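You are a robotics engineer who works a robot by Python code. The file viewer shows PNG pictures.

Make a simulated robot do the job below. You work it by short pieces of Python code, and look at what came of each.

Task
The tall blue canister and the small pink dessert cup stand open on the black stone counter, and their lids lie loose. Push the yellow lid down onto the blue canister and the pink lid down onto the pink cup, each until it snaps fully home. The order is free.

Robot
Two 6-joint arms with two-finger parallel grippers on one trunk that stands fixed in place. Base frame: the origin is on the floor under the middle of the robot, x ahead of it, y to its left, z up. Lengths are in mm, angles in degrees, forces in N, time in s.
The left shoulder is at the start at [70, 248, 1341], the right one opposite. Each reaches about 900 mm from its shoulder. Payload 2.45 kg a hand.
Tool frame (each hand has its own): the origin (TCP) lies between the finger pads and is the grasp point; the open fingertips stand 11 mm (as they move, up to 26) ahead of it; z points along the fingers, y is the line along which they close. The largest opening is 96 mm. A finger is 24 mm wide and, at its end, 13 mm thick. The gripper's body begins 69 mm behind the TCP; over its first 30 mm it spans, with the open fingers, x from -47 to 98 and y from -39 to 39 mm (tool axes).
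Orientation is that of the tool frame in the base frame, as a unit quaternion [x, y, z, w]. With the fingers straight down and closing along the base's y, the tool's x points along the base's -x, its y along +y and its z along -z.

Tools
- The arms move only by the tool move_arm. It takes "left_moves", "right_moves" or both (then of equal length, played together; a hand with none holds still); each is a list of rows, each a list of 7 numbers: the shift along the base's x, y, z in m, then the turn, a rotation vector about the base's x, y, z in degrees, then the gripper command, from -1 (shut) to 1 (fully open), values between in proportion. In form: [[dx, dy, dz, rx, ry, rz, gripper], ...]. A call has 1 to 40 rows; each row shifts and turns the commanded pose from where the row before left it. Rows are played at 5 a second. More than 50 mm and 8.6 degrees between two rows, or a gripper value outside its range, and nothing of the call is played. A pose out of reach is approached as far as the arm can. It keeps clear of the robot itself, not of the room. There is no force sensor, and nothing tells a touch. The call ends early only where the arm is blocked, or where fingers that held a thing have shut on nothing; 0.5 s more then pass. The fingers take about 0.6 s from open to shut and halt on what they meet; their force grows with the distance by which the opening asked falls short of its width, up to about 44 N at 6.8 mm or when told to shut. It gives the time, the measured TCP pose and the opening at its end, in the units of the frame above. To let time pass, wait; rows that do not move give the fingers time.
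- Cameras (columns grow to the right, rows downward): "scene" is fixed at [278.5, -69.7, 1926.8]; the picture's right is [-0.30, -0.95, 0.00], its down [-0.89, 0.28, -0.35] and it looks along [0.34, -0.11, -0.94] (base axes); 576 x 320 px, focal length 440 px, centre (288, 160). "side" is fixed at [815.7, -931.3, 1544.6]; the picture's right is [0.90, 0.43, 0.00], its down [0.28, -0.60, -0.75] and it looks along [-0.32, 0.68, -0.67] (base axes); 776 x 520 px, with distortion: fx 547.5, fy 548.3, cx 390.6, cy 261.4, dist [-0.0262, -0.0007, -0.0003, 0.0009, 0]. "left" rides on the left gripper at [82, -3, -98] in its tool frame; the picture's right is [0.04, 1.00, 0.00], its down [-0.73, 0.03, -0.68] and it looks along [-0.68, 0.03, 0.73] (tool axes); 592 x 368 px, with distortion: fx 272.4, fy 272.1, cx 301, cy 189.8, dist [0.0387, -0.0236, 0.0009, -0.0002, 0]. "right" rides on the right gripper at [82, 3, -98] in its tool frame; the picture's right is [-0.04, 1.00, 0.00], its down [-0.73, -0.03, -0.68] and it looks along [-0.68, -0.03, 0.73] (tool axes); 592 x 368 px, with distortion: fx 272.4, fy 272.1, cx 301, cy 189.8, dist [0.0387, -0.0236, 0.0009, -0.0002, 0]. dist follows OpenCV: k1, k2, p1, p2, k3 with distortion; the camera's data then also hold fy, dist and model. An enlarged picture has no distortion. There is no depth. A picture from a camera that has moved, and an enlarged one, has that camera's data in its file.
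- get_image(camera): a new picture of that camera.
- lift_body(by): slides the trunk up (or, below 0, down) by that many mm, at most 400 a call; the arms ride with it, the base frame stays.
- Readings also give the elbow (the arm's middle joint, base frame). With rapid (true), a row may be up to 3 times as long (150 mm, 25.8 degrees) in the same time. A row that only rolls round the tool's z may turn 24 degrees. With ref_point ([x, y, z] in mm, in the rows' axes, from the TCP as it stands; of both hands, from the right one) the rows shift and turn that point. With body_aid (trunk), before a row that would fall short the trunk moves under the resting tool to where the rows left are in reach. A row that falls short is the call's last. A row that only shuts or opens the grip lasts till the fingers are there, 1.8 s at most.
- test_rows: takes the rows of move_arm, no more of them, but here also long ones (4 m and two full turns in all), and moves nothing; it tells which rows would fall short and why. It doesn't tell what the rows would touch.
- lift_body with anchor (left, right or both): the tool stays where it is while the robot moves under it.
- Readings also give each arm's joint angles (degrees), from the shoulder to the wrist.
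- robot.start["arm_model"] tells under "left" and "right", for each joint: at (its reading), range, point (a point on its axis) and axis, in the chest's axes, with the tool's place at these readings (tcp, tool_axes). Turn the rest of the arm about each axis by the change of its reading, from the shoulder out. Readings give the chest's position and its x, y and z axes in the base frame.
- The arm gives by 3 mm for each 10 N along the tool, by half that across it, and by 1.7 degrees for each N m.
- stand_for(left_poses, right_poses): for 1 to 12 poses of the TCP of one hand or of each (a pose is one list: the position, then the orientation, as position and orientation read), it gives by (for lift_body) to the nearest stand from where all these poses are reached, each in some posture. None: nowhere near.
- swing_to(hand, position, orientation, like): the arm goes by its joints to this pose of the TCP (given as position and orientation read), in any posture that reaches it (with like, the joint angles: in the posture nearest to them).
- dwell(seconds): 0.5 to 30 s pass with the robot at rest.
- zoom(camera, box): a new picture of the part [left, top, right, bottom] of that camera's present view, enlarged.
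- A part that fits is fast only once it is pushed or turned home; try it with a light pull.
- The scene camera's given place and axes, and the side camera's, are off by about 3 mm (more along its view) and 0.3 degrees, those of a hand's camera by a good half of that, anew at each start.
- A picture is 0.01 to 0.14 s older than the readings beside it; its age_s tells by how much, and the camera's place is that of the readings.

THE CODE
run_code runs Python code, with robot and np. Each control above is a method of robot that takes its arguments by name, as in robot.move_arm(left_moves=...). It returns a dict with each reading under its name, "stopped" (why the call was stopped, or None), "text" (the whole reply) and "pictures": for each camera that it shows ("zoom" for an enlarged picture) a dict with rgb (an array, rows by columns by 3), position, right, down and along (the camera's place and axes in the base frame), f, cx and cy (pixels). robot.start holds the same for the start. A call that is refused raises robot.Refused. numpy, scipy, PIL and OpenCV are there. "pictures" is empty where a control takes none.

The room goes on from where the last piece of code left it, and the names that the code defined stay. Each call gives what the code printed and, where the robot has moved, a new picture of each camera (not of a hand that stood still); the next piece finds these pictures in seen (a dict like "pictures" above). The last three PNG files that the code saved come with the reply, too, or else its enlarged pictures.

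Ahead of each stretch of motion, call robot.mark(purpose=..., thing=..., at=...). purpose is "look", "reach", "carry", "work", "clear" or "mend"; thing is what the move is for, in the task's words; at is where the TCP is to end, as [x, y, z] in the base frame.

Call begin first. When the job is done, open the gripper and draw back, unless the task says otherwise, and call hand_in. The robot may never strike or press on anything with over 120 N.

Request:
begin()

```text
The code runs in /workdir/runs/start0.
clock: 0.0
left_position: [680.2, 247.7, 1130.7]
left_orientation: [0.0, 1.0, 0.001, 0.0]
left_width: 95.9
left_joint angles: [120.5, 0.1, 0.0, 68.0, 0.0, -52.3, -0.1]
left_elbow: [409.3, 249.3, 1504.9]
right_position: [398.9, -509.2, 1114.0]
right_orientation: [0.0, 1.0, 0.0, -0.001]
right_width: 95.7
right_joint angles: [170.5, 82.0, 0.0, 117.1, -87.4, -77.8, 27.5]
right_elbow: [106.4, -620.8, 1389.6]
trunk travel left (down, up): [-825.0, 15.0]
chest position: [6.3, -2.9, 1341.8]
chest axes: [[1.0, 0.0, -0.0036], [0.0, 1.0, 0.0016], [0.0036, -0.0016, 1.0]]
at 0 s; pictures: scene, right, left, side
```

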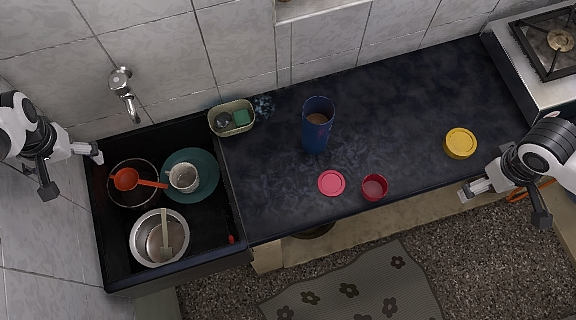

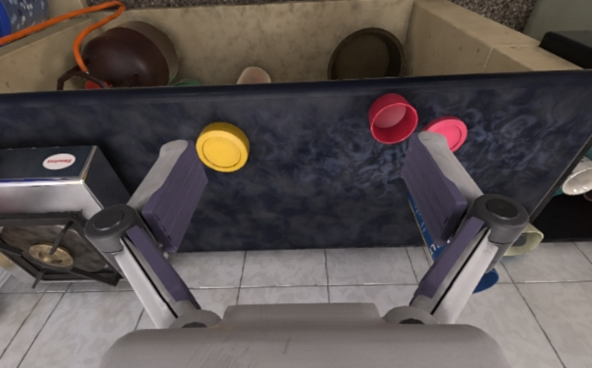

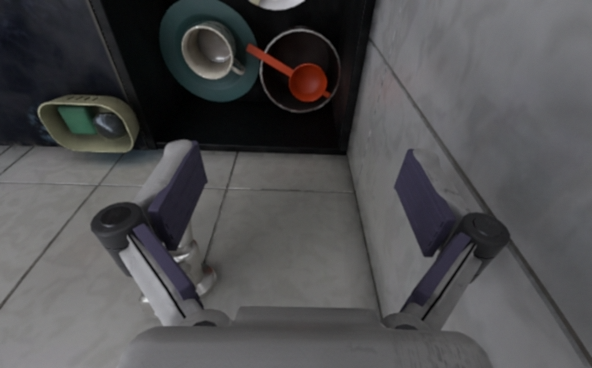

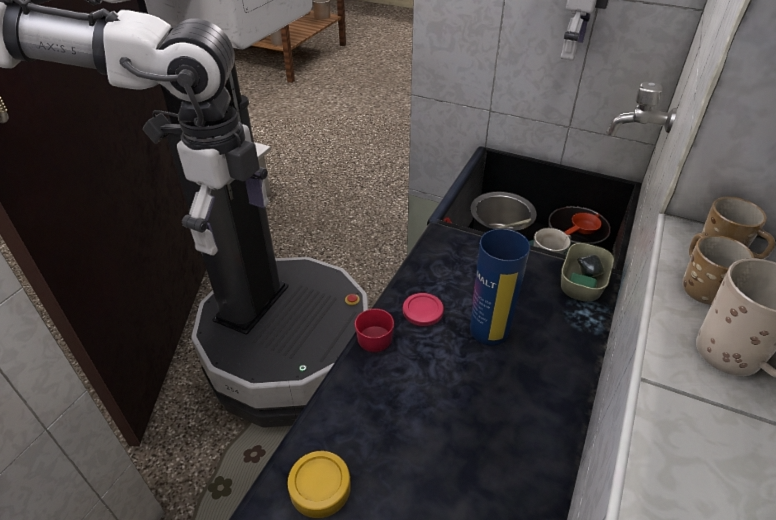

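```python
import json
from PIL import Image
print(robot.start.keys())
print(robot.start['text'])
print(robot.start['arm_model'])
for k,v in robot.start['pictures'].items():
    print(k,{a:b for a,b in v.items() if a!='rgb'})
Z={}
def zoom(name,cam,box):
    r=robot.zoom(camera=cam,box=box)
    p=r['pictures']['zoom']; Z[name]=p
    print(name,p['rgb'].shape,{a:b for a,b in p.items() if a!='rgb'})
    return p
zoom('s_pink','side',[340,280,460,360])
zoom('s_can','side',[420,220,600,350])
zoom('s_yel','side',[260,440,380,520])
```

```text
dict_keys(['stopped', 'text', 'clock', 'left_position', 'left_orientation', 'left_width', 'left_joint angles', 'left_elbow', 'right_position', 'right_orientation', 'right_width', 'right_joint angles', 'right_elbow', 'trunk travel left (down, up)', 'chest position', 'chest axes', 'pictures', 'arm_model'])
clock: 0.0
left_position: [680.2, 247.7, 1130.7]
left_orientation: [0.0, 1.0, 0.001, 0.0]
left_width: 95.9
left_joint angles: [120.5, 0.1, 0.0, 68.0, 0.0, -52.3, -0.1]
left_elbow: [409.3, 249.3, 1504.9]
right_position: [398.9, -509.2, 1114.0]
right_orientation: [0.0, 1.0, 0.0, -0.001]
right_width: 95.7
right_joint angles: [170.5, 82.0, 0.0, 117.1, -87.4, -77.8, 27.5]
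right_elbow: [106.4, -620.8, 1389.6]
trunk travel left (down, up): [-825.0, 15.0]
chest position: [6.3, -2.9, 1341.8]
chest axes: [[1.0, 0.0, -0.0036], [0.0, 1.0, 0.0016], [0.0036, -0.0016, 1.0]]
{'left': {'at': [120.5, 0.11, 0.0, 68.02, -0.02, -52.31, -0.09], 'range': [[-66.0, 170.0], [-23.0, 147.0], [0.0, 0.0], [2.0, 144.0], [-164.0, 164.0], [-115.0, 115.0], [-172.0, 172.0]], 'point': [[65.1, 178.1, 0.2], [65.1, 250.4, 0.1], [162.0, 250.7, 57.7], [404.0, 251.4, 165.4], [502.0, 251.4, 129.6], [670.3, 251.4, 1.4], [670.7, 251.2, -53.6]], 'axis': [[0.0, -1.0, 0.0016], [-0.5107, 0.0014, 0.8598], [0.0, 0.0, 0.0], [-0.0016, 1.0, -0.0026], [-0.7953, 0.0003, 0.6062], [0.0014, -1.0, 0.0023], [-0.0065, 0.0023, 1.0]], 'slides': [False, False, False, False, False, False, False], 'tcp': [671.7, 250.9, -205.2], 'tool_axes': [[-1.0, 0.0001, -0.0065], [0.0001, 1.0, -0.0023], [0.0065, -0.0023, -1.0]]}, 'right': {'at': [170.49, 82.03, 0.0, 117.08, -87.38, -77.84, 27.49], 'range': [[-66.0, 170.0], [-23.0, 147.0], [0.0, 0.0], [2.0, 144.0], [-164.0, 164.0], [-115.0, 115.0], [-172.0, 172.0]], 'point': [[65.1, -173.7, 0.8], [65.1, -246.1, 0.9], [67.6, -357.7, 16.5], [104.1, -618.1, 47.9], [205.1, -600.6, 28.8], [388.9, -505.3, -15.0], [389.2, -505.4, -70.0]], 'axis': [[0.0, -1.0, 0.0016], [0.9869, -0.0003, -0.1616], [0.0, 0.0, 0.0], [0.1601, 0.1402, 0.9771], [0.8685, 0.4505, -0.2069], [0.4614, -0.8872, 0.0048], [0.0055, -0.0026, -1.0]], 'slides': [False, False, False, False, False, False, False], 'tcp': [390.1, -505.8, -221.6], 'tool_axes': [[-1.0, 0.0003, -0.0055], [0.0003, 1.0, -0.0026], [0.0055, -0.0026, -1.0]]}}
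scene {'position': array([ 278.5,  -69.7, 1926.8]), 'right': array([-0.3009, -0.9537,  0.    ]), 'down': array([-0.8924,  0.2815, -0.3527]), 'along': array([ 0.3364, -0.1061, -0.9357]), 'f': 439.6, 'cx': 288.0, 'cy': 160.0, 'age_s': 0.107}
right {'position': array([ 317. , -505.5, 1213.2]), 'right': array([ 4.060e-02,  9.992e-01, -8.000e-04]), 'down': array([ 0.735 , -0.0293,  0.6774]), 'along': array([ 0.6767, -0.0281, -0.7357]), 'f': 272.4, 'cx': 301.0, 'cy': 189.8, 'fy': 272.1, 'dist': array([ 0.0387, -0.0236,  0.0009, -0.0002,  0.    ]), 'model': 'radial', 'age_s': 0.042}
left {'position': array([ 598.7,  243.4, 1228.6]), 'right': array([-3.810e-02,  9.993e-01,  9.000e-04]), 'down': array([0.7341, 0.0273, 0.6785]), 'along': array([ 0.678 ,  0.0265, -0.7346]), 'f': 272.4, 'cx': 301.0, 'cy': 189.8, 'fy': 272.1, 'dist': array([ 0.0387, -0.0236,  0.0009, -0.0002,  0.    ]), 'model': 'radial', 'age_s': 0.046}
side {'position': array([ 815.7, -931.3, 1544.6]), 'right': array([0.9045, 0.4266, 0.    ]), 'down': array([ 0.2838, -0.6017, -0.7466]), 'along': array([-0.3185,  0.6753, -0.6652]), 'f': 547.5, 'cx': 390.6, 'cy': 261.4, 'fy': 548.3, 'dist': array([-0.0262, -0.0007, -0.0003,  0.0009,  0.    ]), 'model': 'radial', 'age_s': 0.11}
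s_pink (519, 776, 3) {'position': array([ 815.7, -931.3, 1544.6]), 'right': array([0.9045, 0.4266, 0.    ]), 'down': array([ 0.2838, -0.6017, -0.7466]), 'along': array([-0.3185,  0.6753, -0.6652]), 'f': 3534.2, 'cx': 327.3, 'cy': -118.7, 'age_s': 0.11}
s_can (519, 776, 3) {'position': array([ 815.7, -931.3, 1544.6]), 'right': array([0.9045, 0.4266, 0.    ]), 'down': array([ 0.2838, -0.6017, -0.7466]), 'along': array([-0.3185,  0.6753, -0.6652]), 'f': 2182.6, 'cx': -89.5, 'cy': 165.1, 'age_s': 0.11}
s_yel (519, 776, 3) {'position': array([ 815.7, -931.3, 1544.6]), 'right': array([0.9045, 0.4266, 0.    ]), 'down': array([ 0.2838, -0.6017, -0.7466]), 'along': array([-0.3185,  0.6753, -0.6652]), 'f': 3490.0, 'cx': 842.0, 'cy': -1140.9, 'age_s': 0.11}
at 0 s; pictures: 002_zoom.png, 003_zoom.png, 004_zoom.png
```

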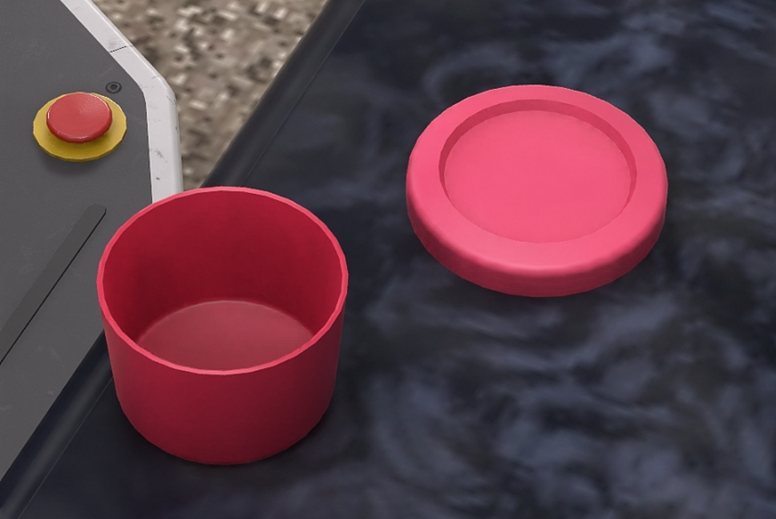

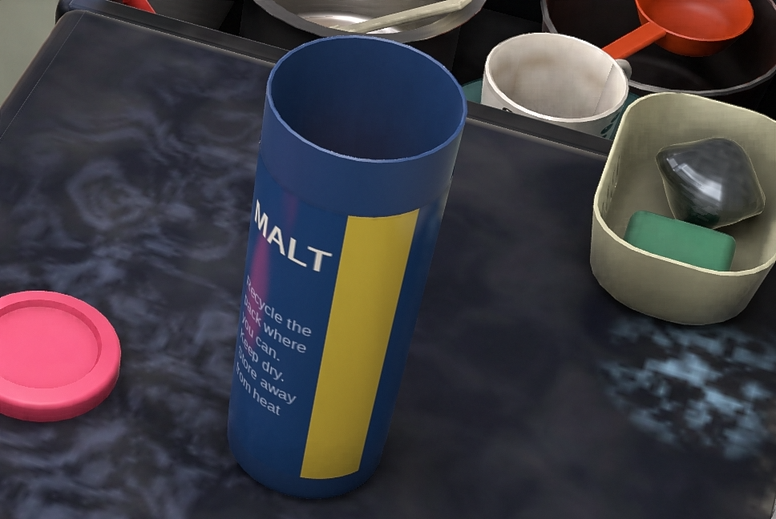

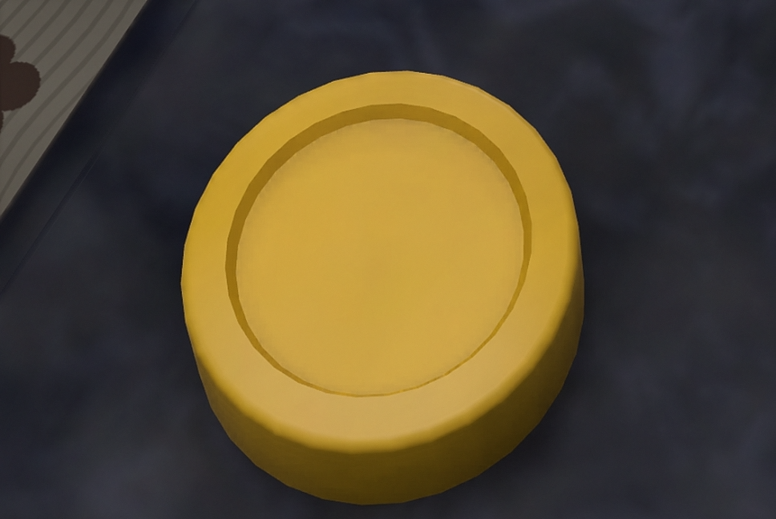

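```python
zoom('c_pink','scene',[305,157,401,211])
zoom('c_can','scene',[265,92,373,160])
zoom('c_yel','scene',[413,117,509,171])
```

```text
c_pink (320, 576, 3) {'position': array([ 278.5,  -69.7, 1926.8]), 'right': array([-0.3009, -0.9537,  0.    ]), 'down': array([-0.8924,  0.2815, -0.3527]), 'along': array([ 0.3364, -0.1061, -0.9357]), 'f': 2605.0, 'cx': -97.2, 'cy': 17.8, 'age_s': 0.107}
c_can (320, 576, 3) {'position': array([ 278.5,  -69.7, 1926.8]), 'right': array([-0.3009, -0.9537,  0.    ]), 'down': array([-0.8924,  0.2815, -0.3527]), 'along': array([ 0.3364, -0.1061, -0.9357]), 'f': 2068.7, 'cx': 142.1, 'cy': 320.0, 'age_s': 0.107}
c_yel (320, 576, 3) {'position': array([ 278.5,  -69.7, 1926.8]), 'right': array([-0.3009, -0.9537,  0.    ]), 'down': array([-0.8924,  0.2815, -0.3527]), 'along': array([ 0.3364, -0.1061, -0.9357]), 'f': 2605.0, 'cx': -737.2, 'cy': 254.8, 'age_s': 0.107}
at 0 s; pictures: 005_zoom.png, 006_zoom.png, 007_zoom.png
```

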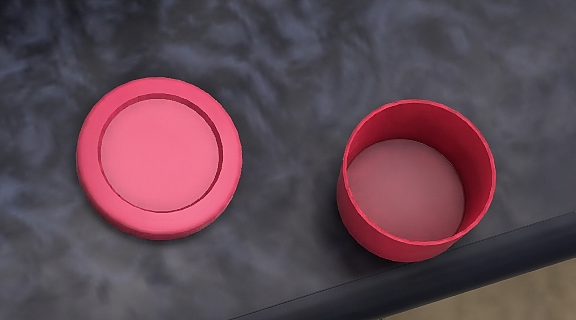

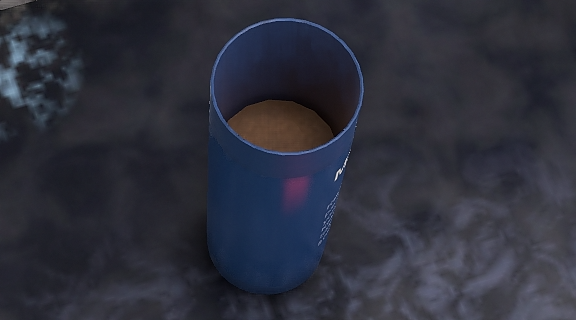

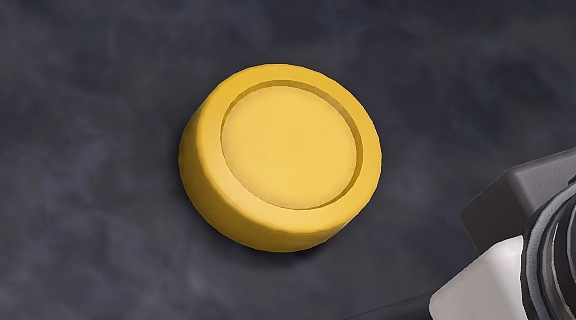

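```python
zoom('r_pink','right',[360,85,480,160])
zoom('r_can','right',[380,180,540,300])
zoom('r_yel','right',[175,115,275,180])
```

```text
r_pink (373, 592, 3) {'position': array([ 317. , -505.5, 1213.2]), 'right': array([ 4.060e-02,  9.992e-01, -8.000e-04]), 'down': array([ 0.735 , -0.0293,  0.6774]), 'along': array([ 0.6767, -0.0281, -0.7357]), 'f': 1359.3, 'cx': -292.1, 'cy': 520.6, 'age_s': 0.042}
r_can (373, 592, 3) {'position': array([ 317. , -505.5, 1213.2]), 'right': array([ 4.060e-02,  9.992e-01, -8.000e-04]), 'down': array([ 0.735 , -0.0293,  0.6774]), 'along': array([ 0.6767, -0.0281, -0.7357]), 'f': 852.9, 'cx': -195.5, 'cy': 30.9, 'age_s': 0.042}
r_yel (373, 592, 3) {'position': array([ 317. , -505.5, 1213.2]), 'right': array([ 4.060e-02,  9.992e-01, -8.000e-04]), 'down': array([ 0.735 , -0.0293,  0.6774]), 'along': array([ 0.6767, -0.0281, -0.7357]), 'f': 1566.2, 'cx': 730.0, 'cy': 429.4, 'age_s': 0.042}
at 0 s; pictures: 008_zoom.png, 009_zoom.png, 010_zoom.png
```

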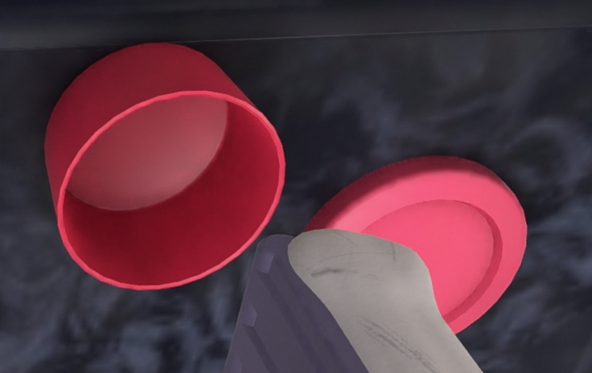

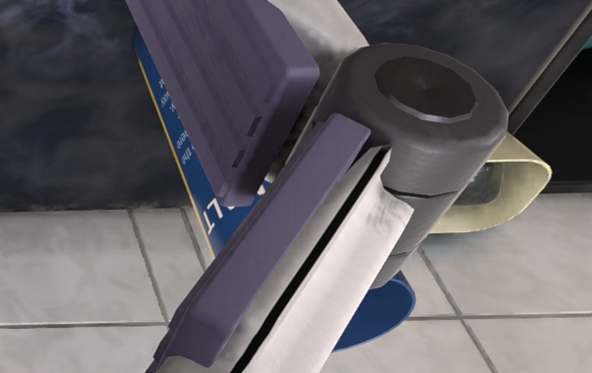

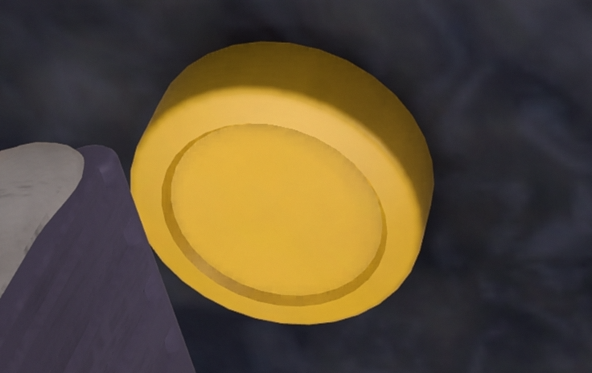

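```python
import cv2
from scipy.optimize import least_squares
from scipy.ndimage import map_coordinates, gaussian_filter
from scipy.spatial.transform import Rotation as Rot
def proj(p,P):
    P=np.atleast_2d(P)-p['position']
    x=P@p['right']/(P@p['along']); y=P@p['down']/(P@p['along'])
    if 'dist' in p:
        k1,k2,p1,p2,k3=p['dist']; r2=x*x+y*y; s=1+k1*r2+k2*r2**2+k3*r2**3
        x,y=x*s+2*p1*x*y+p2*(r2+2*x*x), y*s+p1*(r2+2*y*y)+2*p2*x*y
    return np.c_[p['f']*x+p['cx'],p.get('fy',p['f'])*y+p['cy']]
def ray(p,uv):
    uv=np.atleast_2d(np.array(uv,float))
    if 'dist' in p:
        K=np.array([[p['f'],0,p['cx']],[0,p['fy'],p['cy']],[0,0,1.]])
        xy=cv2.undistortPoints(uv.reshape(-1,1,2),K,np.array(p['dist'])).reshape(-1,2)
    else: xy=(uv-[p['cx'],p['cy']])/p['f']
    d=xy[:,:1]*p['right']+xy[:,1:]*p['down']+p['along']
    return d/np.linalg.norm(d,axis=1)[:,None]
def onz(p,uv,z):
    d=ray(p,uv); t=(z-p['position'][2])/d[:,2]
    return p['position']+d*t[:,None]
def tri(obs):
    A=np.zeros((3,3));b=np.zeros(3)
    for p,uv in obs:
        d=ray(p,uv)[0];M=np.eye(3)-np.outer(d,d);A+=M;b+=M@p['position']
    X=np.linalg.solve(A,b)
    return X,[round(float(np.linalg.norm(np.cross(X-p['position'],ray(p,uv)[0]))),1) for p,uv in obs]
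def circ(c,r,n=120,a0=0,a1=360):
    a=np.radians(np.linspace(a0,a1,n,endpoint=False))
    return np.c_[c[0]+r*np.cos(a),c[1]+r*np.sin(a),np.full(n,c[2])]
def fit2(Q):
    c=Q[:,:2].mean(0)
    s=least_squares(lambda v:np.linalg.norm(Q[:,:2]-v[:2],axis=1)-v[2],[c[0],c[1],30],loss='soft_l1',f_scale=0.3)
    return s.x,np.std(s.fun)
PT={
'cup':{'s_pink':[(97,278),(222,186),(348,280),(225,374),(130,215),(315,217),(130,342),(310,347)],
       'c_pink':[(343,168),(415,99),(495,175),(425,245),(367,118),(475,126),(362,217),(475,224)],
       'r_pink':[(57,215),(195,91),(285,170),(140,290),(100,132),(260,114),(235,256),(80,266)]},
'can':{'s_can':[(266,90),(358,36),(467,108),(372,163),(295,50),(435,60),(300,140),(440,148)],
       'c_can':[(211,88),(285,18),(363,87),(288,155),(233,38),(342,39),(233,136),(342,134)]},
'yel_in':{'s_yel':[(226,265),(398,103),(532,230),(360,397),(280,150),(490,143),(265,357),(480,343)],
       'c_yel':[(220,137),(283,80),(364,152),(302,210),(242,94),(340,103),(244,186),(345,195)],
       'r_yel':[(162,196),(248,124),(386,228),(295,306),(190,143),(345,160),(210,278),(360,285)]},
'pink_in':{'s_pink':[(439,166),(537,99),(636,172),(540,243),(470,117),(607,119),(470,222),(608,222)],
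       'c_pink':[(97,152),(160,93),(223,152),(160,212),(115,110),(205,110),(116,195),(204,195)]},
}
for k,d in PT.items():
    obs=[]
    for n,pts in d.items():
        v,e=fit2(onz(Z[n],pts,900))
        uv=proj(Z[n],[v[0],v[1],900])[0]
        obs.append((Z[n],uv))
    X,e=tri(obs); print(k,X.round(1),e)
    for n,pts in d.items():
        v,e=fit2(onz(Z[n],pts,X[2])); print('   ',n,v.round(1),round(e,2))
```

```text
cup [ 526.5 -380.3  853.3] [1.3, 3.9, 3.8]
    s_pink [ 526.3 -381.9   32.8] 0.4
    c_pink [ 530.1 -382.3   32.7] 0.31
    r_pink [ 523.5 -377.9   32.5] 0.32
can [ 702.2 -279.6 1011.5] [1.9, 1.9]
    s_can [ 700.7 -281.1   37.6] 0.3
    c_can [ 704.  -278.9   37.7] 0.43
yel_in [ 577.3 -651.9  837.8] [1.1, 3.9, 3.7]
    s_yel [ 576.2 -652.3   31.8] 0.37
    c_yel [ 580.4 -655.1   32.1] 0.22
    r_yel [ 574.3 -648.5   31.8] 0.21
pink_in [ 577.9 -284.9  825.7] [1.8, 1.8]
    s_pink [ 576.5 -286.1   27.7] 0.36
    c_pink [ 579.5 -284.1   27.8] 0.37
at 0 s; pictures: none, as the robot has not moved
```

```python
def hsv(p): return cv2.cvtColor(np.ascontiguousarray(p['rgb']).astype(np.uint8),cv2.COLOR_RGB2HSV).astype(float)
def mask_col(p,col):
    h=hsv(p);H,S,V=h[...,0],h[...,1],h[...,2]
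    if col=='y': return (H>14)&(H<34)&(S>110)&(V>35)
    if col=='p': return ((H>160)|(H<4))&(S>90)&(V>45)
def contour_at(m,uv):
    m=cv2.morphologyEx(m.astype(np.uint8),cv2.MORPH_CLOSE,np.ones((3,3),np.uint8))
    cs,_=cv2.findContours(m,cv2.RETR_EXTERNAL,cv2.CHAIN_APPROX_NONE)
    for c in cs:
        if cv2.pointPolygonTest(c,(float(uv[0]),float(uv[1])),False)>0: return c[:,0,:].astype(float)+0.5
def sil_res(p,pts,rings):
    Q=np.vstack([proj(p,circ(c,r,180)) for c,r in rings])
    from scipy.spatial import ConvexHull
    E=ConvexHull(Q).equations
    return (pts@E[:,:2].T+E[:,2]).max(1)+0.5
for n,col,uv,key,zt in [('s_yel','y',(380,250),'yel_in',837.8),('c_yel','y',(290,150),'yel_in',837.8),('r_yel','y',(280,200),'yel_in',837.8),
                 ('s_pink','p',(540,170),'pink_in',825.7),('c_pink','p',(160,150),'pink_in',825.7)]:
    p=Z[n];pts=contour_at(mask_col(p,col),uv)
    v,e=fit2(onz(p,PT[key][n],zt))
    f=lambda w: sil_res(p,pts,[((w[2],w[3],zt),w[0]-1.5),((w[2],w[3],zt-1.5),w[0]),((w[2],w[3],w[1]),w[0])])
    s=least_squares(f,[38,812,v[0],v[1]],loss='soft_l1');print(n,s.x.round(1),np.std(s.fun).round(2))
for n,uv in [('s_pink',(220,280)),('c_pink',(420,170)),('r_pink',(170,190))]:
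    p=Z[n];pts=contour_at(mask_col(p,'p'),uv);zt=853.3
    v,e=fit2(onz(p,PT['cup'][n],zt))
    f=lambda w: sil_res(p,pts,[((w[2],w[3],zt),w[0]),((w[2],w[3],w[1]),w[4])])
    s=least_squares(f,[33,812,v[0],v[1],31],loss='soft_l1');print('cup',n,s.x.round(1),np.std(s.fun).round(2))
for n,pts in [('s_can',[(229,440),(245,470),(280,493),(320,499),(355,488),(380,460)]),('c_can',[(209,255),(225,279),(262,294),(295,287),(316,268)])]:
    p=Z[n];v,e=fit2(onz(p,PT['can'][n],1011.5))
    s=least_squares(lambda w: sil_res(p,np.array(pts,float),[((v[0],v[1],1011.5),v[2]),((v[0],v[1],w[0]),w[1])]),[812,37]);print('can',n,s.x.round(1),s.fun.round(1))
print('counter front edge',onz(Z['c_pink'],[(230,319),(575,212)],812))
print('wall',onz(robot.start['pictures']['right'],[(240,251),(400,246)],812))
print('stove',onz(robot.start['pictures']['scene'],[(480,36),(537,112)],900))
```

```text
s_yel [  41.8  812.   577.  -653.1] 0.5
c_yel [  42.1  811.8  580.1 -653.9] 0.37
r_yel [  41.8  811.4  573.3 -647.6] 0.76
s_pink [  36.7  814.9  577.1 -287.6] 0.39
c_pink [  37.   815.2  578.6 -284. ] 0.35
cup s_pink [  33.1  813.4  526.4 -382.1   29.5] 0.57
cup c_pink [  33.3  814.8  529.9 -382.4   29.9] 0.31
cup r_pink [  33.1  814.1  523.5 -377.8   29.8] 0.35
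can s_can [815.   33.5] [-0.4 -0.6  0.5  0.6 -0.7  0.7]
can c_can [816.1  34.5] [-0.2  0.1  0.  -0.1  0.2]
counter front edge [[ 501.60475171 -290.42797009  812.        ]
 [ 501.26176077 -453.51985921  812.        ]]
wall [[ 888.86939516 -682.42996107  812.        ]
 [ 882.888767   -285.87633674  812.        ]]
stove [[ 839.29265748 -808.95895465  900.        ]
 [ 579.95673953 -844.54283442  900.        ]]
at 0 s; pictures: none, as the robot has not moved
```

```python
state=dict(robot.start)
cmd=np.array(robot.start['right_position'],float); grip=1.0
def g_of(w): return float(np.clip(w/96*2-1,-1,1))
def show(r):
    print('t',r['clock'],'pos',r['right_position'],'q',r['right_orientation'],'w',r['right_width'],'stop',r['stopped'],'| cmd',cmd.round(1),'dev',(np.array(r['right_position'])-cmd).round(1))
def curve(ctrl,vmax=42,nmin=3):
    from math import comb
    C=np.array(ctrl,float);n=len(C)-1;t=np.linspace(0,1,400)[:,None]
    B=sum(comb(n,i)*t**i*(1-t)**(n-i)*C[i] for i in range(n+1))
    s=np.r_[0,np.cumsum(np.linalg.norm(np.diff(B,axis=0),axis=1))]
    N=max(nmin,int(np.ceil(s[-1]*1.5/vmax)));u=np.linspace(0,1,N+1);u=3*u**2-2*u**3
    return np.c_[[np.interp(u*s[-1],s,B[:,k]) for k in range(3)]].T,u
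def mkrows(ctrl,g=None,rot=(0,0,0),vmax=42,nmin=3):
    P,u=curve([cmd]+list(ctrl),vmax,nmin);g=grip if g is None else g
    return [list(map(float,d))+list(map(float,np.array(rot)*du))+[g] for d,du in zip(np.diff(P,axis=0),np.diff(u))]
def play(rows):
    global cmd,grip,state
    r=robot.move_arm(right_moves=rows)
    cmd=cmd+np.array(rows)[:,:3].sum(0);grip=rows[-1][6];state=r;show(r);return r
pts=[[577,-652,890],[577,-652,833],[590,-600,1060],[702,-280,1070],[702,-280,995],[702,-280,1070],[578,-285,1060],[578,-285,832],[527,-381,890],[527,-381,845]]
d=np.diff(np.vstack([cmd,pts]),axis=0)/1000
print(robot.test_rows(right_moves=[list(x)+[0,0,0,1] for x in d.tolist()])['text'])
def play(rows):
    global cmd,grip,state
    R=np.array(rows,float);M=R.copy();M[:,:3]/=1000
    r=robot.move_arm(right_moves=M.tolist())
    cmd=cmd+R[:,:3].sum(0);grip=float(R[-1,6]);state=r;show(r);return r
robot.mark(purpose='reach',thing='yellow lid',at=[576,-651,885])
r=play(mkrows([[560,-640,1030],[576,-651,885]],g=1.0,vmax=48))
print(r['text'])
```

```text
right hand would fall short: row 2 (row 2: the arm is stretched; short by 57.0 mm and 0.0 degrees; another posture of the arm reaches the last pose; with body_aid the robot looks for a place from which the rows are in reach)
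t 2.9 pos [574.6, -653.4, 882.5] q [0.0, 1.0, 0.001, -0.002] w 95.7 stop None | cmd [ 576. -651.  885.] dev [-1.4 -2.4 -2.5]
clock: 2.9
left_position: [679.8, 248.0, 1130.4]
left_orientation: [0.0, 1.0, 0.001, -0.001]
left_width: 95.9
left_joint angles: [120.8, 0.1, 0.0, 68.5, -0.1, -52.1, 0.0]
left_elbow: [407.8, 247.1, 1505.4]
right_position: [574.6, -653.4, 882.5]
right_orientation: [0.0, 1.0, 0.001, -0.002]
right_width: 95.7
right_joint angles: [67.4, 35.9, 0.0, 6.5, 14.4, -65.5, -39.9]
right_elbow: [337.6, -468.3, 1195.2]
right joints allow a turn about the tool's z of: [0.0, 0.0]
trunk travel left (down, up): [-825.0, 15.0]
chest position: [6.7, -2.6, 1340.8]
chest axes: [[1.0, 0.0, -0.0046], [0.0, 1.0, 0.0014], [0.0046, -0.0014, 1.0]]
at 3 s; pictures: scene, right, side
```

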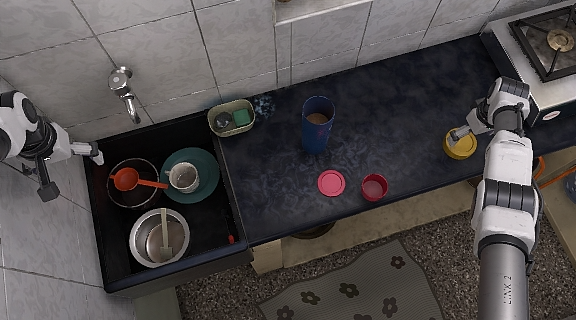

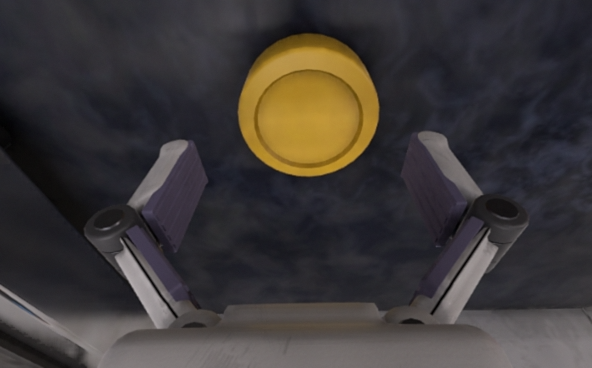

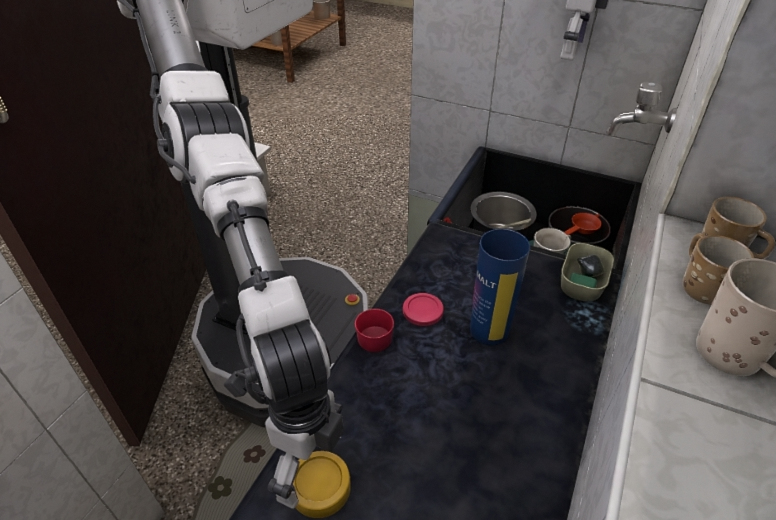

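```python
S=robot.start['pictures']
print('tap spout',tri([(S['scene'],(136,121)),(S['side'],(611,132))]),'knob',tri([(S['scene'],(117,77)),(S['side'],(650,87))]))
q=[0,1,0,0]
print(robot.stand_for(right_poses=[p+q for p in pts])['text'])
def refine(p,c,r,w=5,sign=0,a0=0,a1=360,n=180,chan=None):
    "subpixel edge points near the projected circle"
    im=p['rgb'].astype(float); g=gaussian_filter(im.mean(2) if chan is None else im@np.array(chan,float),0.8)
    A=proj(p,circ(c,r,n,a0,a1));B=proj(p,circ(c,r+0.5,n,a0,a1));N=B-A;N/=np.linalg.norm(N,axis=1)[:,None]
    t=np.linspace(-w,w,int(8*w)+1);out=[]
    for a,nn in zip(A,N):
        Q=a+t[:,None]*nn
        if Q.min()<1 or Q[:,0].max()>g.shape[1]-1 or Q[:,1].max()>g.shape[0]-1: continue
        v=map_coordinates(g,[Q[:,1]-.5,Q[:,0]-.5],order=3);dv=np.gradient(v)
        dv=np.abs(dv) if sign==0 else dv*sign
        out.append(Q[np.argmax(dv)])
    return np.array(out)
p=zoom('r_yel2','right',[190,25,430,185])
pts2=contour_at(mask_col(p,'y'),(296,200))
for zt in (835,837.8,840):
    f=lambda w: sil_res(p,pts2,[((w[2],w[3],zt),w[0]-1.5),((w[2],w[3],zt-1.5),w[0]),((w[2],w[3],w[1]),w[0])])
    s=least_squares(f,[41,812,576,-651],loss='soft_l1');print(zt,s.x.round(1),np.std(s.fun).round(2))
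zoom('s_yel2','side',[230,410,400,520]);
```

```text
tap spout (array([ 795.60164922,  128.08229871, 1023.54881519]), [1.7, 1.7]) knob (array([ 841.88777879,  122.3120136 , 1129.81916738]), [5.8, 5.8])
by: None
r_yel2 (373, 592, 3) {'position': array([ 495.2, -650.4,  982.2]), 'right': array([3.800e-02, 9.993e-01, 5.000e-04]), 'down': array([ 0.737 , -0.0284,  0.6752]), 'along': array([ 0.6748, -0.0253, -0.7375]), 'f': 640.6, 'cx': 275.0, 'cy': 384.5, 'age_s': 0.043}
835 [  42.   808.4  576.7 -649. ] 0.45
837.8 [  41.2  811.7  575.1 -649. ] 0.45
840 [  40.6  814.3  573.9 -649. ] 0.45
s_yel2 (519, 776, 3) {'position': array([ 815.7, -931.3, 1544.6]), 'right': array([0.9045, 0.4266, 0.    ]), 'down': array([ 0.2838, -0.6017, -0.7466]), 'along': array([-0.3185,  0.6753, -0.6652]), 'f': 2476.0, 'cx': 733.7, 'cy': -666.0, 'age_s': 0.077}
at 3 s; pictures: scene, side, 015_zoom.png, 016_zoom.png
```

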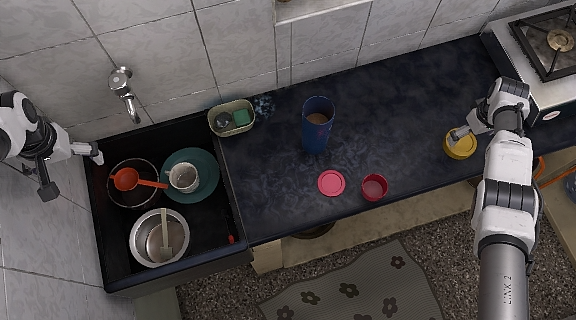

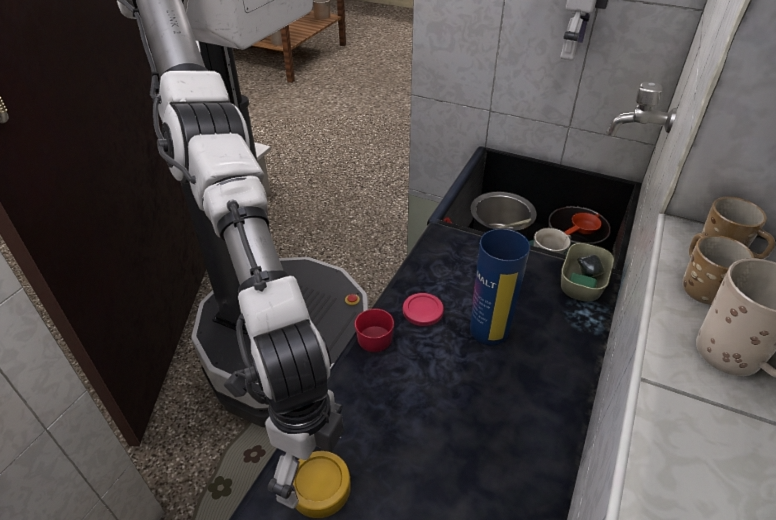

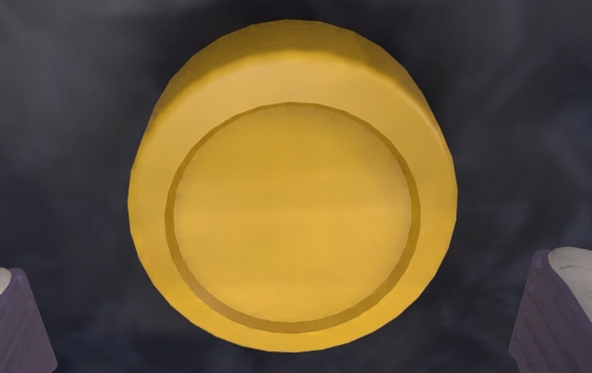

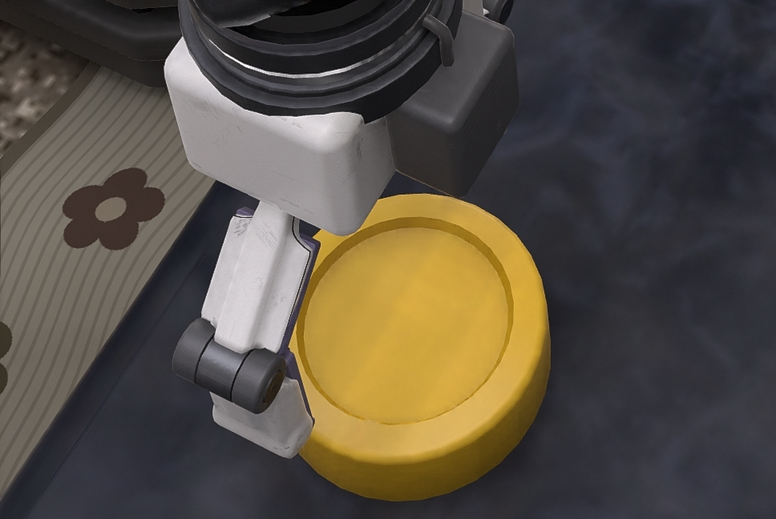

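```python
for pp in pts: print(pp,robot.stand_for(right_poses=[pp+q])['text'])
print(robot.stand_for(right_poses=[pts[1]+q,pts[3]+q,pts[4]+q])['text'])
print(robot.test_rows(right_moves=[[0,0.003,-0.05,0,0,0,1]])['text'])
zoom('r_fL','right',[130,125,230,260]);zoom('r_fR','right',[385,120,485,255]);
```

```text
[577, -652, 890] by: -200.0
[577, -652, 833] by: -300.0
[590, -600, 1060] by: 0.0
[702, -280, 1070] by: 0.0
[702, -280, 995] by: -100.0
[702, -280, 1070] by: 0.0
[578, -285, 1060] by: 0.0
[578, -285, 832] by: -100.0
[527, -381, 890] by: 0.0
[527, -381, 845] by: 0.0
by: None
right hand would fall short: row 1 (row 1: the arm is stretched; short by 49.0 mm and 0.0 degrees; the last pose is in reach with the trunk moved by -50.0 mm; with body_aid the robot looks for a place from which the rows are in reach)
r_fL (373, 592, 3) {'position': array([ 495.2, -650.4,  982.2]), 'right': array([3.800e-02, 9.993e-01, 5.000e-04]), 'down': array([ 0.737 , -0.0284,  0.6752]), 'along': array([ 0.6748, -0.0253, -0.7375]), 'f': 755.6, 'cx': 628.3, 'cy': 179.3, 'age_s': 0.043}
r_fR (373, 592, 3) {'position': array([ 495.2, -650.4,  982.2]), 'right': array([3.800e-02, 9.993e-01, 5.000e-04]), 'down': array([ 0.737 , -0.0284,  0.6752]), 'along': array([ 0.6748, -0.0253, -0.7375]), 'f': 756.0, 'cx': -72.3, 'cy': 192.9, 'age_s': 0.043}
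at 3 s; pictures: scene, side, 030_zoom.png, 031_zoom.png
```

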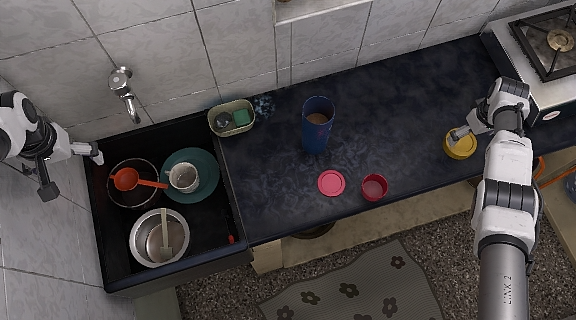

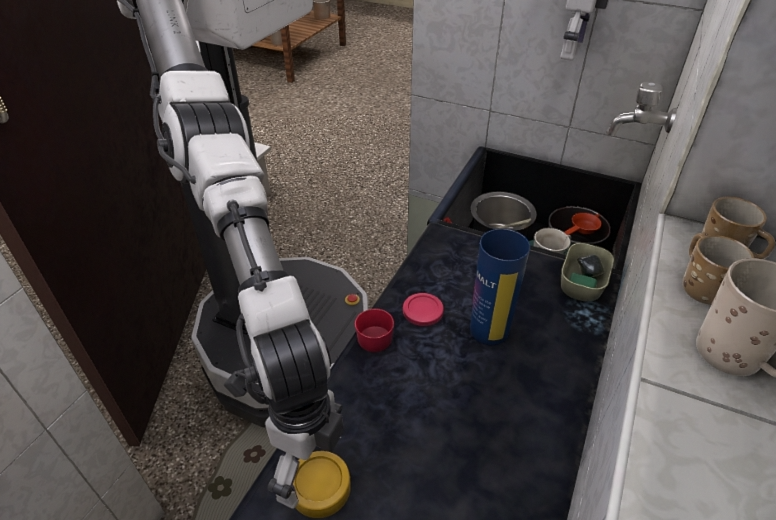

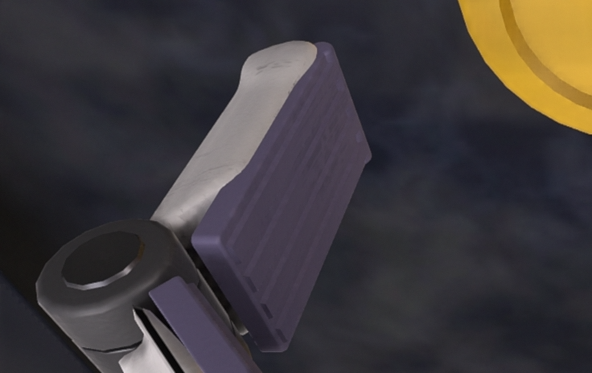

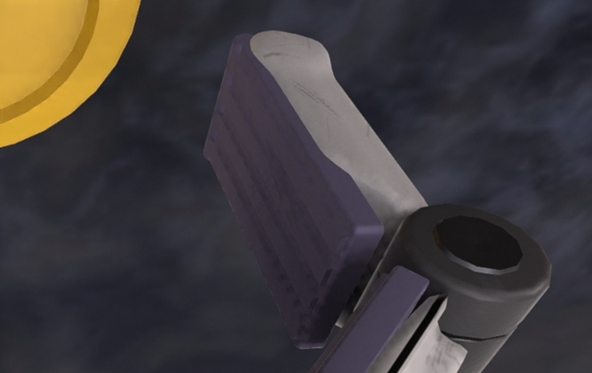

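```python
def toolR(r): return Rot.from_quat(r['right_orientation']).as_matrix()
def to_tool(p,r):
    R=toolR(r);t=np.array(r['right_position']);o=dict(p)
    o['position']=R.T@(p['position']-t)
    for k in('right','down','along'):o[k]=R.T@p[k]
    return o
a=to_tool(Z['r_fL'],state);b=to_tool(Z['r_fR'],state);print(a['position'],a['right'],a['down'],a['along'])
s0=to_tool(S['right'],robot.start);print(s0['position'],s0['right'],s0['down'],s0['along'])
for ua,ub in [((331,43),(235,35)),((371,158),(203,153)),((287,351),(299,348)),((221,240),(353,229))]:
    da=ray(a,ua)[0];db=ray(b,ub)[0]
    da=da/np.hypot(da[0],da[2]);db=db/np.hypot(db[0],db[2]);t=95.7/(db[1]-da[1])
    print((a['position']+t*da).round(1),(a['position']+t*db).round(1))
M=robot.start['arm_model']['right']
def fk(j):
    R=np.eye(3);t=np.zeros(3)
    for i in range(7):
        ax=np.array(M['axis'][i]);pt=np.array(M['point'][i])
        if not ax.any():continue
        Ri=Rot.from_rotvec(ax/np.linalg.norm(ax)*np.radians(j[i]-M['at'][i])).as_matrix()
        t=t+R@(pt-Ri@pt);R=R@Ri
    return R@np.array(M['tcp'])+t,R@np.array(M['tool_axes']).T
CA=np.array(state['chest axes']).T;CP=np.array(state['chest position'])
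print(CA@fk(state['right_joint angles'])[0]+CP)
def ik(P,dz,Rd=np.diag([-1,1,-1.])):
    def f(j):
        t,R=fk(j);return np.r_[CA@t+CP+[0,0,dz]-P,300*Rot.from_matrix(CA@R@Rd.T).as_rotvec(),j[2]]
    s=least_squares(f,[100,20,0,60,0,-55,-20]);return s.x.round(0),round(np.linalg.norm(s.fun),1)
for dz in(-50,-100,-150):
    for pp in [pts[1],[620,-450,1070],pts[3],pts[4],pts[6],pts[7],pts[9]]: print(dz,pp,*ik(np.array(pp),dz))
```

```text
[ 79.79815081   3.1990754  -99.37540462] [-0.03800169  0.99929915  0.0013466 ] [-0.7342932  -0.0270466  -0.67819803] [-0.67774449 -0.02677224  0.73474284]
[ 82.098236     3.7        -99.03600176] [-4.06015188e-02  9.99200000e-01  7.18798481e-04] [-0.73364373 -0.0293     -0.67886864] [-0.67817005 -0.0281      0.73434513]
[ 15.7 -47.    4.2] [16.  48.7  4.3]
[ -8.5 -47.    3.9] [-8.  48.7  4.3]
[ -5.2 -46.6 -39.8] [ -5.1  49.1 -39.6]
[ 16.7 -46.8 -39.5] [ 17.   48.9 -39.2]
[ 572.90592446 -652.41297512  887.09318145]
-50 [577, -652, 833] [ 69.  36.  -0.  10.  13. -63. -40.] 3.3
-50 [620, -450, 1070] [125.  24.  -0.  75. -18. -49.  -8.] 0.0
-50 [702, -280, 1070] [115.   3.   0.  58.  -2. -57.  -2.] 0.0
-50 [702, -280, 995] [107.   3.   0.  56.  -1. -51.  -2.] 0.0
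-50 [578, -285, 1060] [130.   6.  -0.  96.  -6. -34.   1.] 0.0
-50 [578, -285, 832] [100.   5.  -0.  80.  -2. -19.  -2.] 0.0
-50 [527, -381, 845] [104.  19.  -0.  90. -19. -14.   0.] 0.0
-100 [577, -652, 833] [ 87.  38.   0.  32.   3. -55. -39.] 0.0
-100 [620, -450, 1070] [130.  24.  -0.  75. -19. -54.  -8.] 0.0
-100 [702, -280, 1070] [119.   3.   0.  58.  -2. -61.  -2.] 0.0
-100 [702, -280, 995] [113.   3.  -0.  58.  -1. -55.  -2.] 0.0
-100 [578, -285, 1060] [136.   6.   0.  96.  -6. -40.   1.] 0.0
-100 [578, -285, 832] [107.   5.   0.  86.  -4. -21.  -1.] 0.0
-100 [527, -381, 845] [112.  21.  -0.  95. -27. -17.   7.] 0.0
-150 [577, -652, 833] [ 98.  40.   0.  42.  -6. -54. -36.] 0.0
-150 [620, -450, 1070] [134.  24.   0.  73. -19. -60.  -8.] 0.0
-150 [702, -280, 1070] [123.   3.   0.  56.  -2. -67.  -2.] 0.0
-150 [702, -280, 995] [117.   3.   0.  58.  -2. -59.  -2.] 0.0
-150 [578, -285, 1060] [141.   5.   0.  95.  -6. -46.   1.] 0.0
-150 [578, -285, 832] [114.   5.   0.  90.  -5. -23.   0.] 0.0
-150 [527, -381, 845] [119.  22.   0.  99. -31. -21.  10.] 0.0
at 3 s; pictures: none, as the robot has not moved
```

```python
robot.mark(purpose='reach',thing='yellow lid',at=[575.5,-650,834])
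r=robot.lift_body(by=-110,anchor='right');state=r;show(r);print(r['text'])
p=zoom('r_yel3','right',[190,25,430,185])
pts2=contour_at(mask_col(p,'y'),(296,200))
for zt in (835,837,839):
    f=lambda w: sil_res(p,pts2,[((w[2],w[3],zt),w[0]-1.5),((w[2],w[3],zt-1.5),w[0]),((w[2],w[3],w[1]),w[0])])
    s=least_squares(f,[41,812,576,-651],loss='soft_l1');print(zt,s.x.round(1),np.std(s.fun).round(2))
a=to_tool(p,state);print(a['position'],a['right'],a['down'],a['along'])
```

```text
t 3.4 pos [574.5, -653.9, 882.6] q [0.0, 1.0, 0.001, -0.002] w 95.7 stop None | cmd [ 576. -651.  885.] dev [-1.5 -2.9 -2.4]
clock: 3.4
left_position: [679.8, 247.6, 1130.5]
left_orientation: [0.0, 1.0, 0.001, -0.001]
left_width: 95.9
left_joint angles: [120.8, 0.1, 0.0, 68.5, -0.1, -52.1, 0.0]
left_elbow: [407.8, 247.1, 1505.4]
right_position: [574.5, -653.9, 882.6]
right_orientation: [0.0, 1.0, 0.001, -0.002]
right_width: 95.7
right_joint angles: [67.4, 36.0, 0.0, 6.6, 14.4, -65.5, -39.9]
right_elbow: [340.5, -468.3, 1198.1]
right hand out of reach, approached as far as the arm can: row 1
trunk travel left (down, up): [-825.0, 15.0]
chest position: [6.7, -2.9, 1340.8]
chest axes: [[1.0, 0.0, -0.0046], [0.0, 1.0, 0.0016], [0.0046, -0.0016, 1.0]]
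r_yel3 (373, 592, 3) {'position': array([ 495.1, -650.9,  982.3]), 'right': array([0.0386, 0.9993, 0.0011]), 'down': array([ 0.7364, -0.0293,  0.6759]), 'along': array([ 0.6755, -0.0253, -0.737 ]), 'f': 640.6, 'cx': 275.0, 'cy': 384.5, 'age_s': 0.027}
835 [  42.   808.4  576.7 -648.9] 0.47
837 [  41.5  810.7  575.6 -648.9] 0.47
839 [  40.9  813.1  574.5 -649. ] 0.47
[ 79.79815081   3.1990754  -99.37540462] [-3.85992884e-02  9.99300356e-01  7.44201779e-04] [-0.73369041 -0.0279452  -0.67889743] [-0.67844248 -0.02677124  0.73424004]
at 3 s; pictures: scene, side, 034_zoom.png
```

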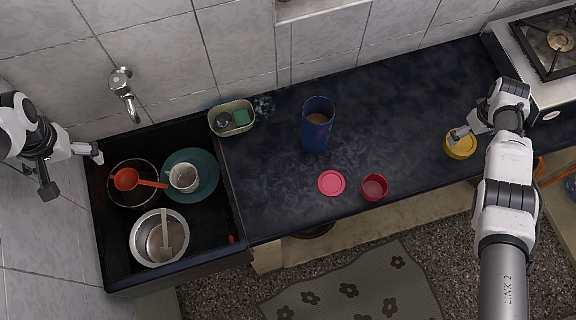

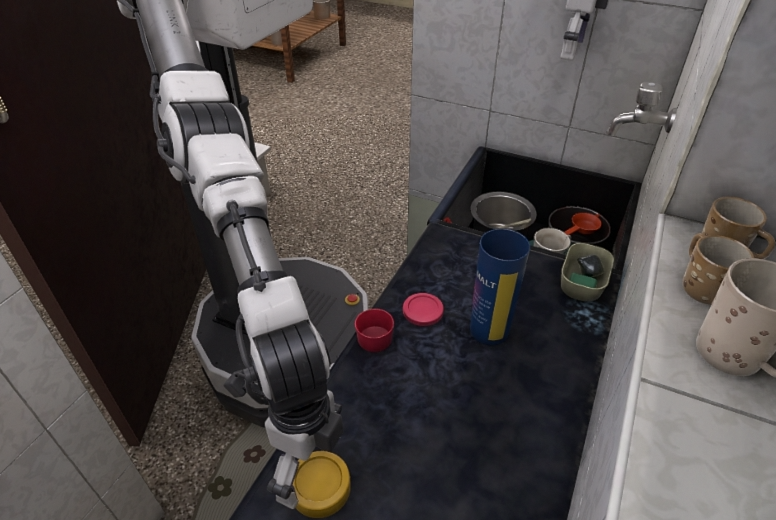

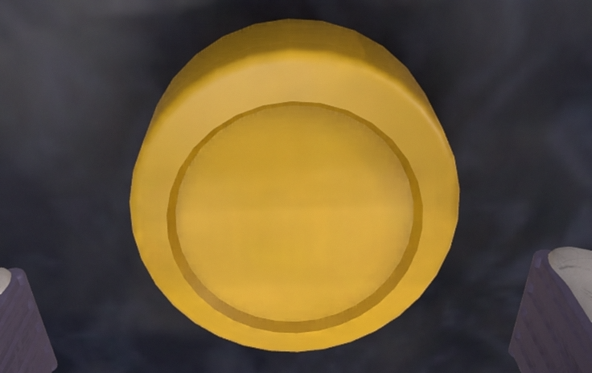

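```python
def ony(p,uv,y):
    d=ray(p,uv); t=(y-p['position'][1])/d[:,1]
    return p['position']+d*t[:,None]
for y in(-712,-716,-720): print(y,ony(Z['s_yel2'],[(213,417),(256,440),(300,457)],y).round(1).tolist())
print(robot.test_rows(right_moves=[[-0.001,0.004,0,0,0,0,1]])['text'])
```

```text
-712 [[554.1, -712.0, 870.0], [568.0, -712.0, 869.1], [582.7, -712.0, 872.8]]
-716 [[558.9, -716.0, 882.3], [572.5, -716.0, 881.4], [586.9, -716.0, 885.0]]
-720 [[563.6, -720.0, 894.6], [577.0, -720.0, 893.7], [591.2, -720.0, 897.3]]
every row is in reach
at 3 s; pictures: scene, side
```

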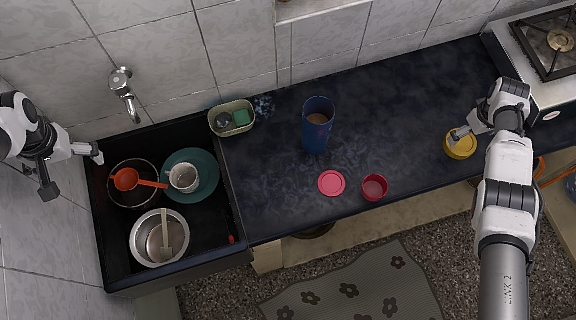

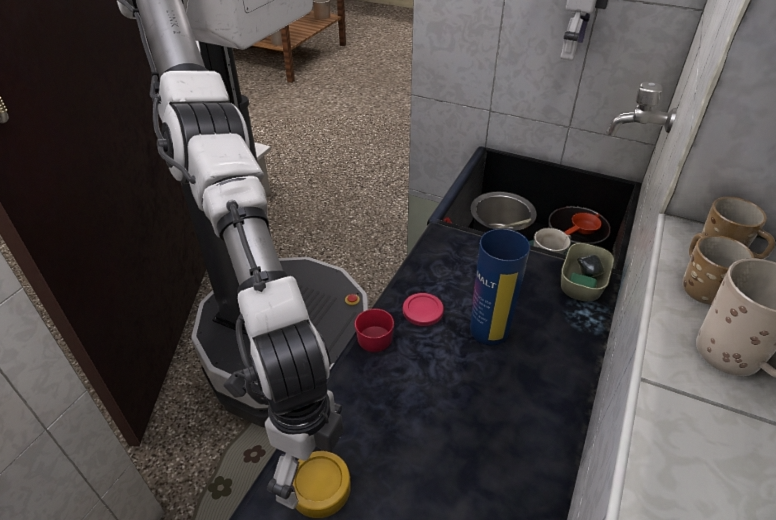

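```python
zoom('c_yel2','scene',[420,112,516,166]);zoom('s_yel3','side',[250,435,370,520]);
print(robot.test_rows(right_moves=[[0.0045,0.004,0.006,0,0,0,1]])['text'])
def draw(p,polys,name,sc=1.5):
    im=cv2.resize(np.ascontiguousarray(p['rgb']).astype(np.uint8),None,fx=sc,fy=sc,interpolation=cv2.INTER_CUBIC)
    for P,col in polys:
        cv2.polylines(im,[np.round((proj(p,P)*sc-.5)*16).astype(np.int32)],True,col,1,cv2.LINE_AA,4)
    Image.fromarray(im).save(name)
def fingers(r,tip=11):
    R=toolR(r);t=np.array(r['right_position']);w=r['right_width']/2;o=[]
    for s in(-1,1):
        for z in(tip,tip-15):
            o.append((np.array([[-12,s*w,z],[12,s*w,z],[12,s*(w+13),z],[-12,s*(w+13),z]])@R.T+t,(0,255,0)))
    return o
L=[(circ((575.6,-649.5,837),31.8),(255,0,0))]
draw(Z['c_yel2'],fingers(state)+L,'a.png',2);draw(Z['s_yel3'],fingers(state)+L,'b.png')
p=zoom('r_all','right',[120,25,490,255]);draw(p,fingers(state)+L,'c.png',2)
```

```text
c_yel2 (320, 576, 3) {'position': array([ 278.5,  -69.7, 1926.8]), 'right': array([-0.3009, -0.9537,  0.    ]), 'down': array([-0.8924,  0.2815, -0.3527]), 'along': array([ 0.3364, -0.1061, -0.9357]), 'f': 2605.0, 'cx': -778.7, 'cy': 284.4, 'age_s': 0.058}
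s_yel3 (519, 776, 3) {'position': array([ 815.7, -931.3, 1544.6]), 'right': array([0.9045, 0.4266, 0.    ]), 'down': array([ 0.2838, -0.6017, -0.7466]), 'along': array([-0.3185,  0.6753, -0.6652]), 'f': 3283.3, 'cx': 875.6, 'cy': -1043.0, 'age_s': 0.061}
every row is in reach
r_all (373, 592, 3) {'position': array([ 495.1, -650.9,  982.3]), 'right': array([0.0386, 0.9993, 0.0011]), 'down': array([ 0.7364, -0.0293,  0.6759]), 'along': array([ 0.6755, -0.0253, -0.737 ]), 'f': 441.3, 'cx': 289.5, 'cy': 266.2, 'age_s': 0.027}
at 3 s; pictures: scene, side, a.png, b.png, c.png
```

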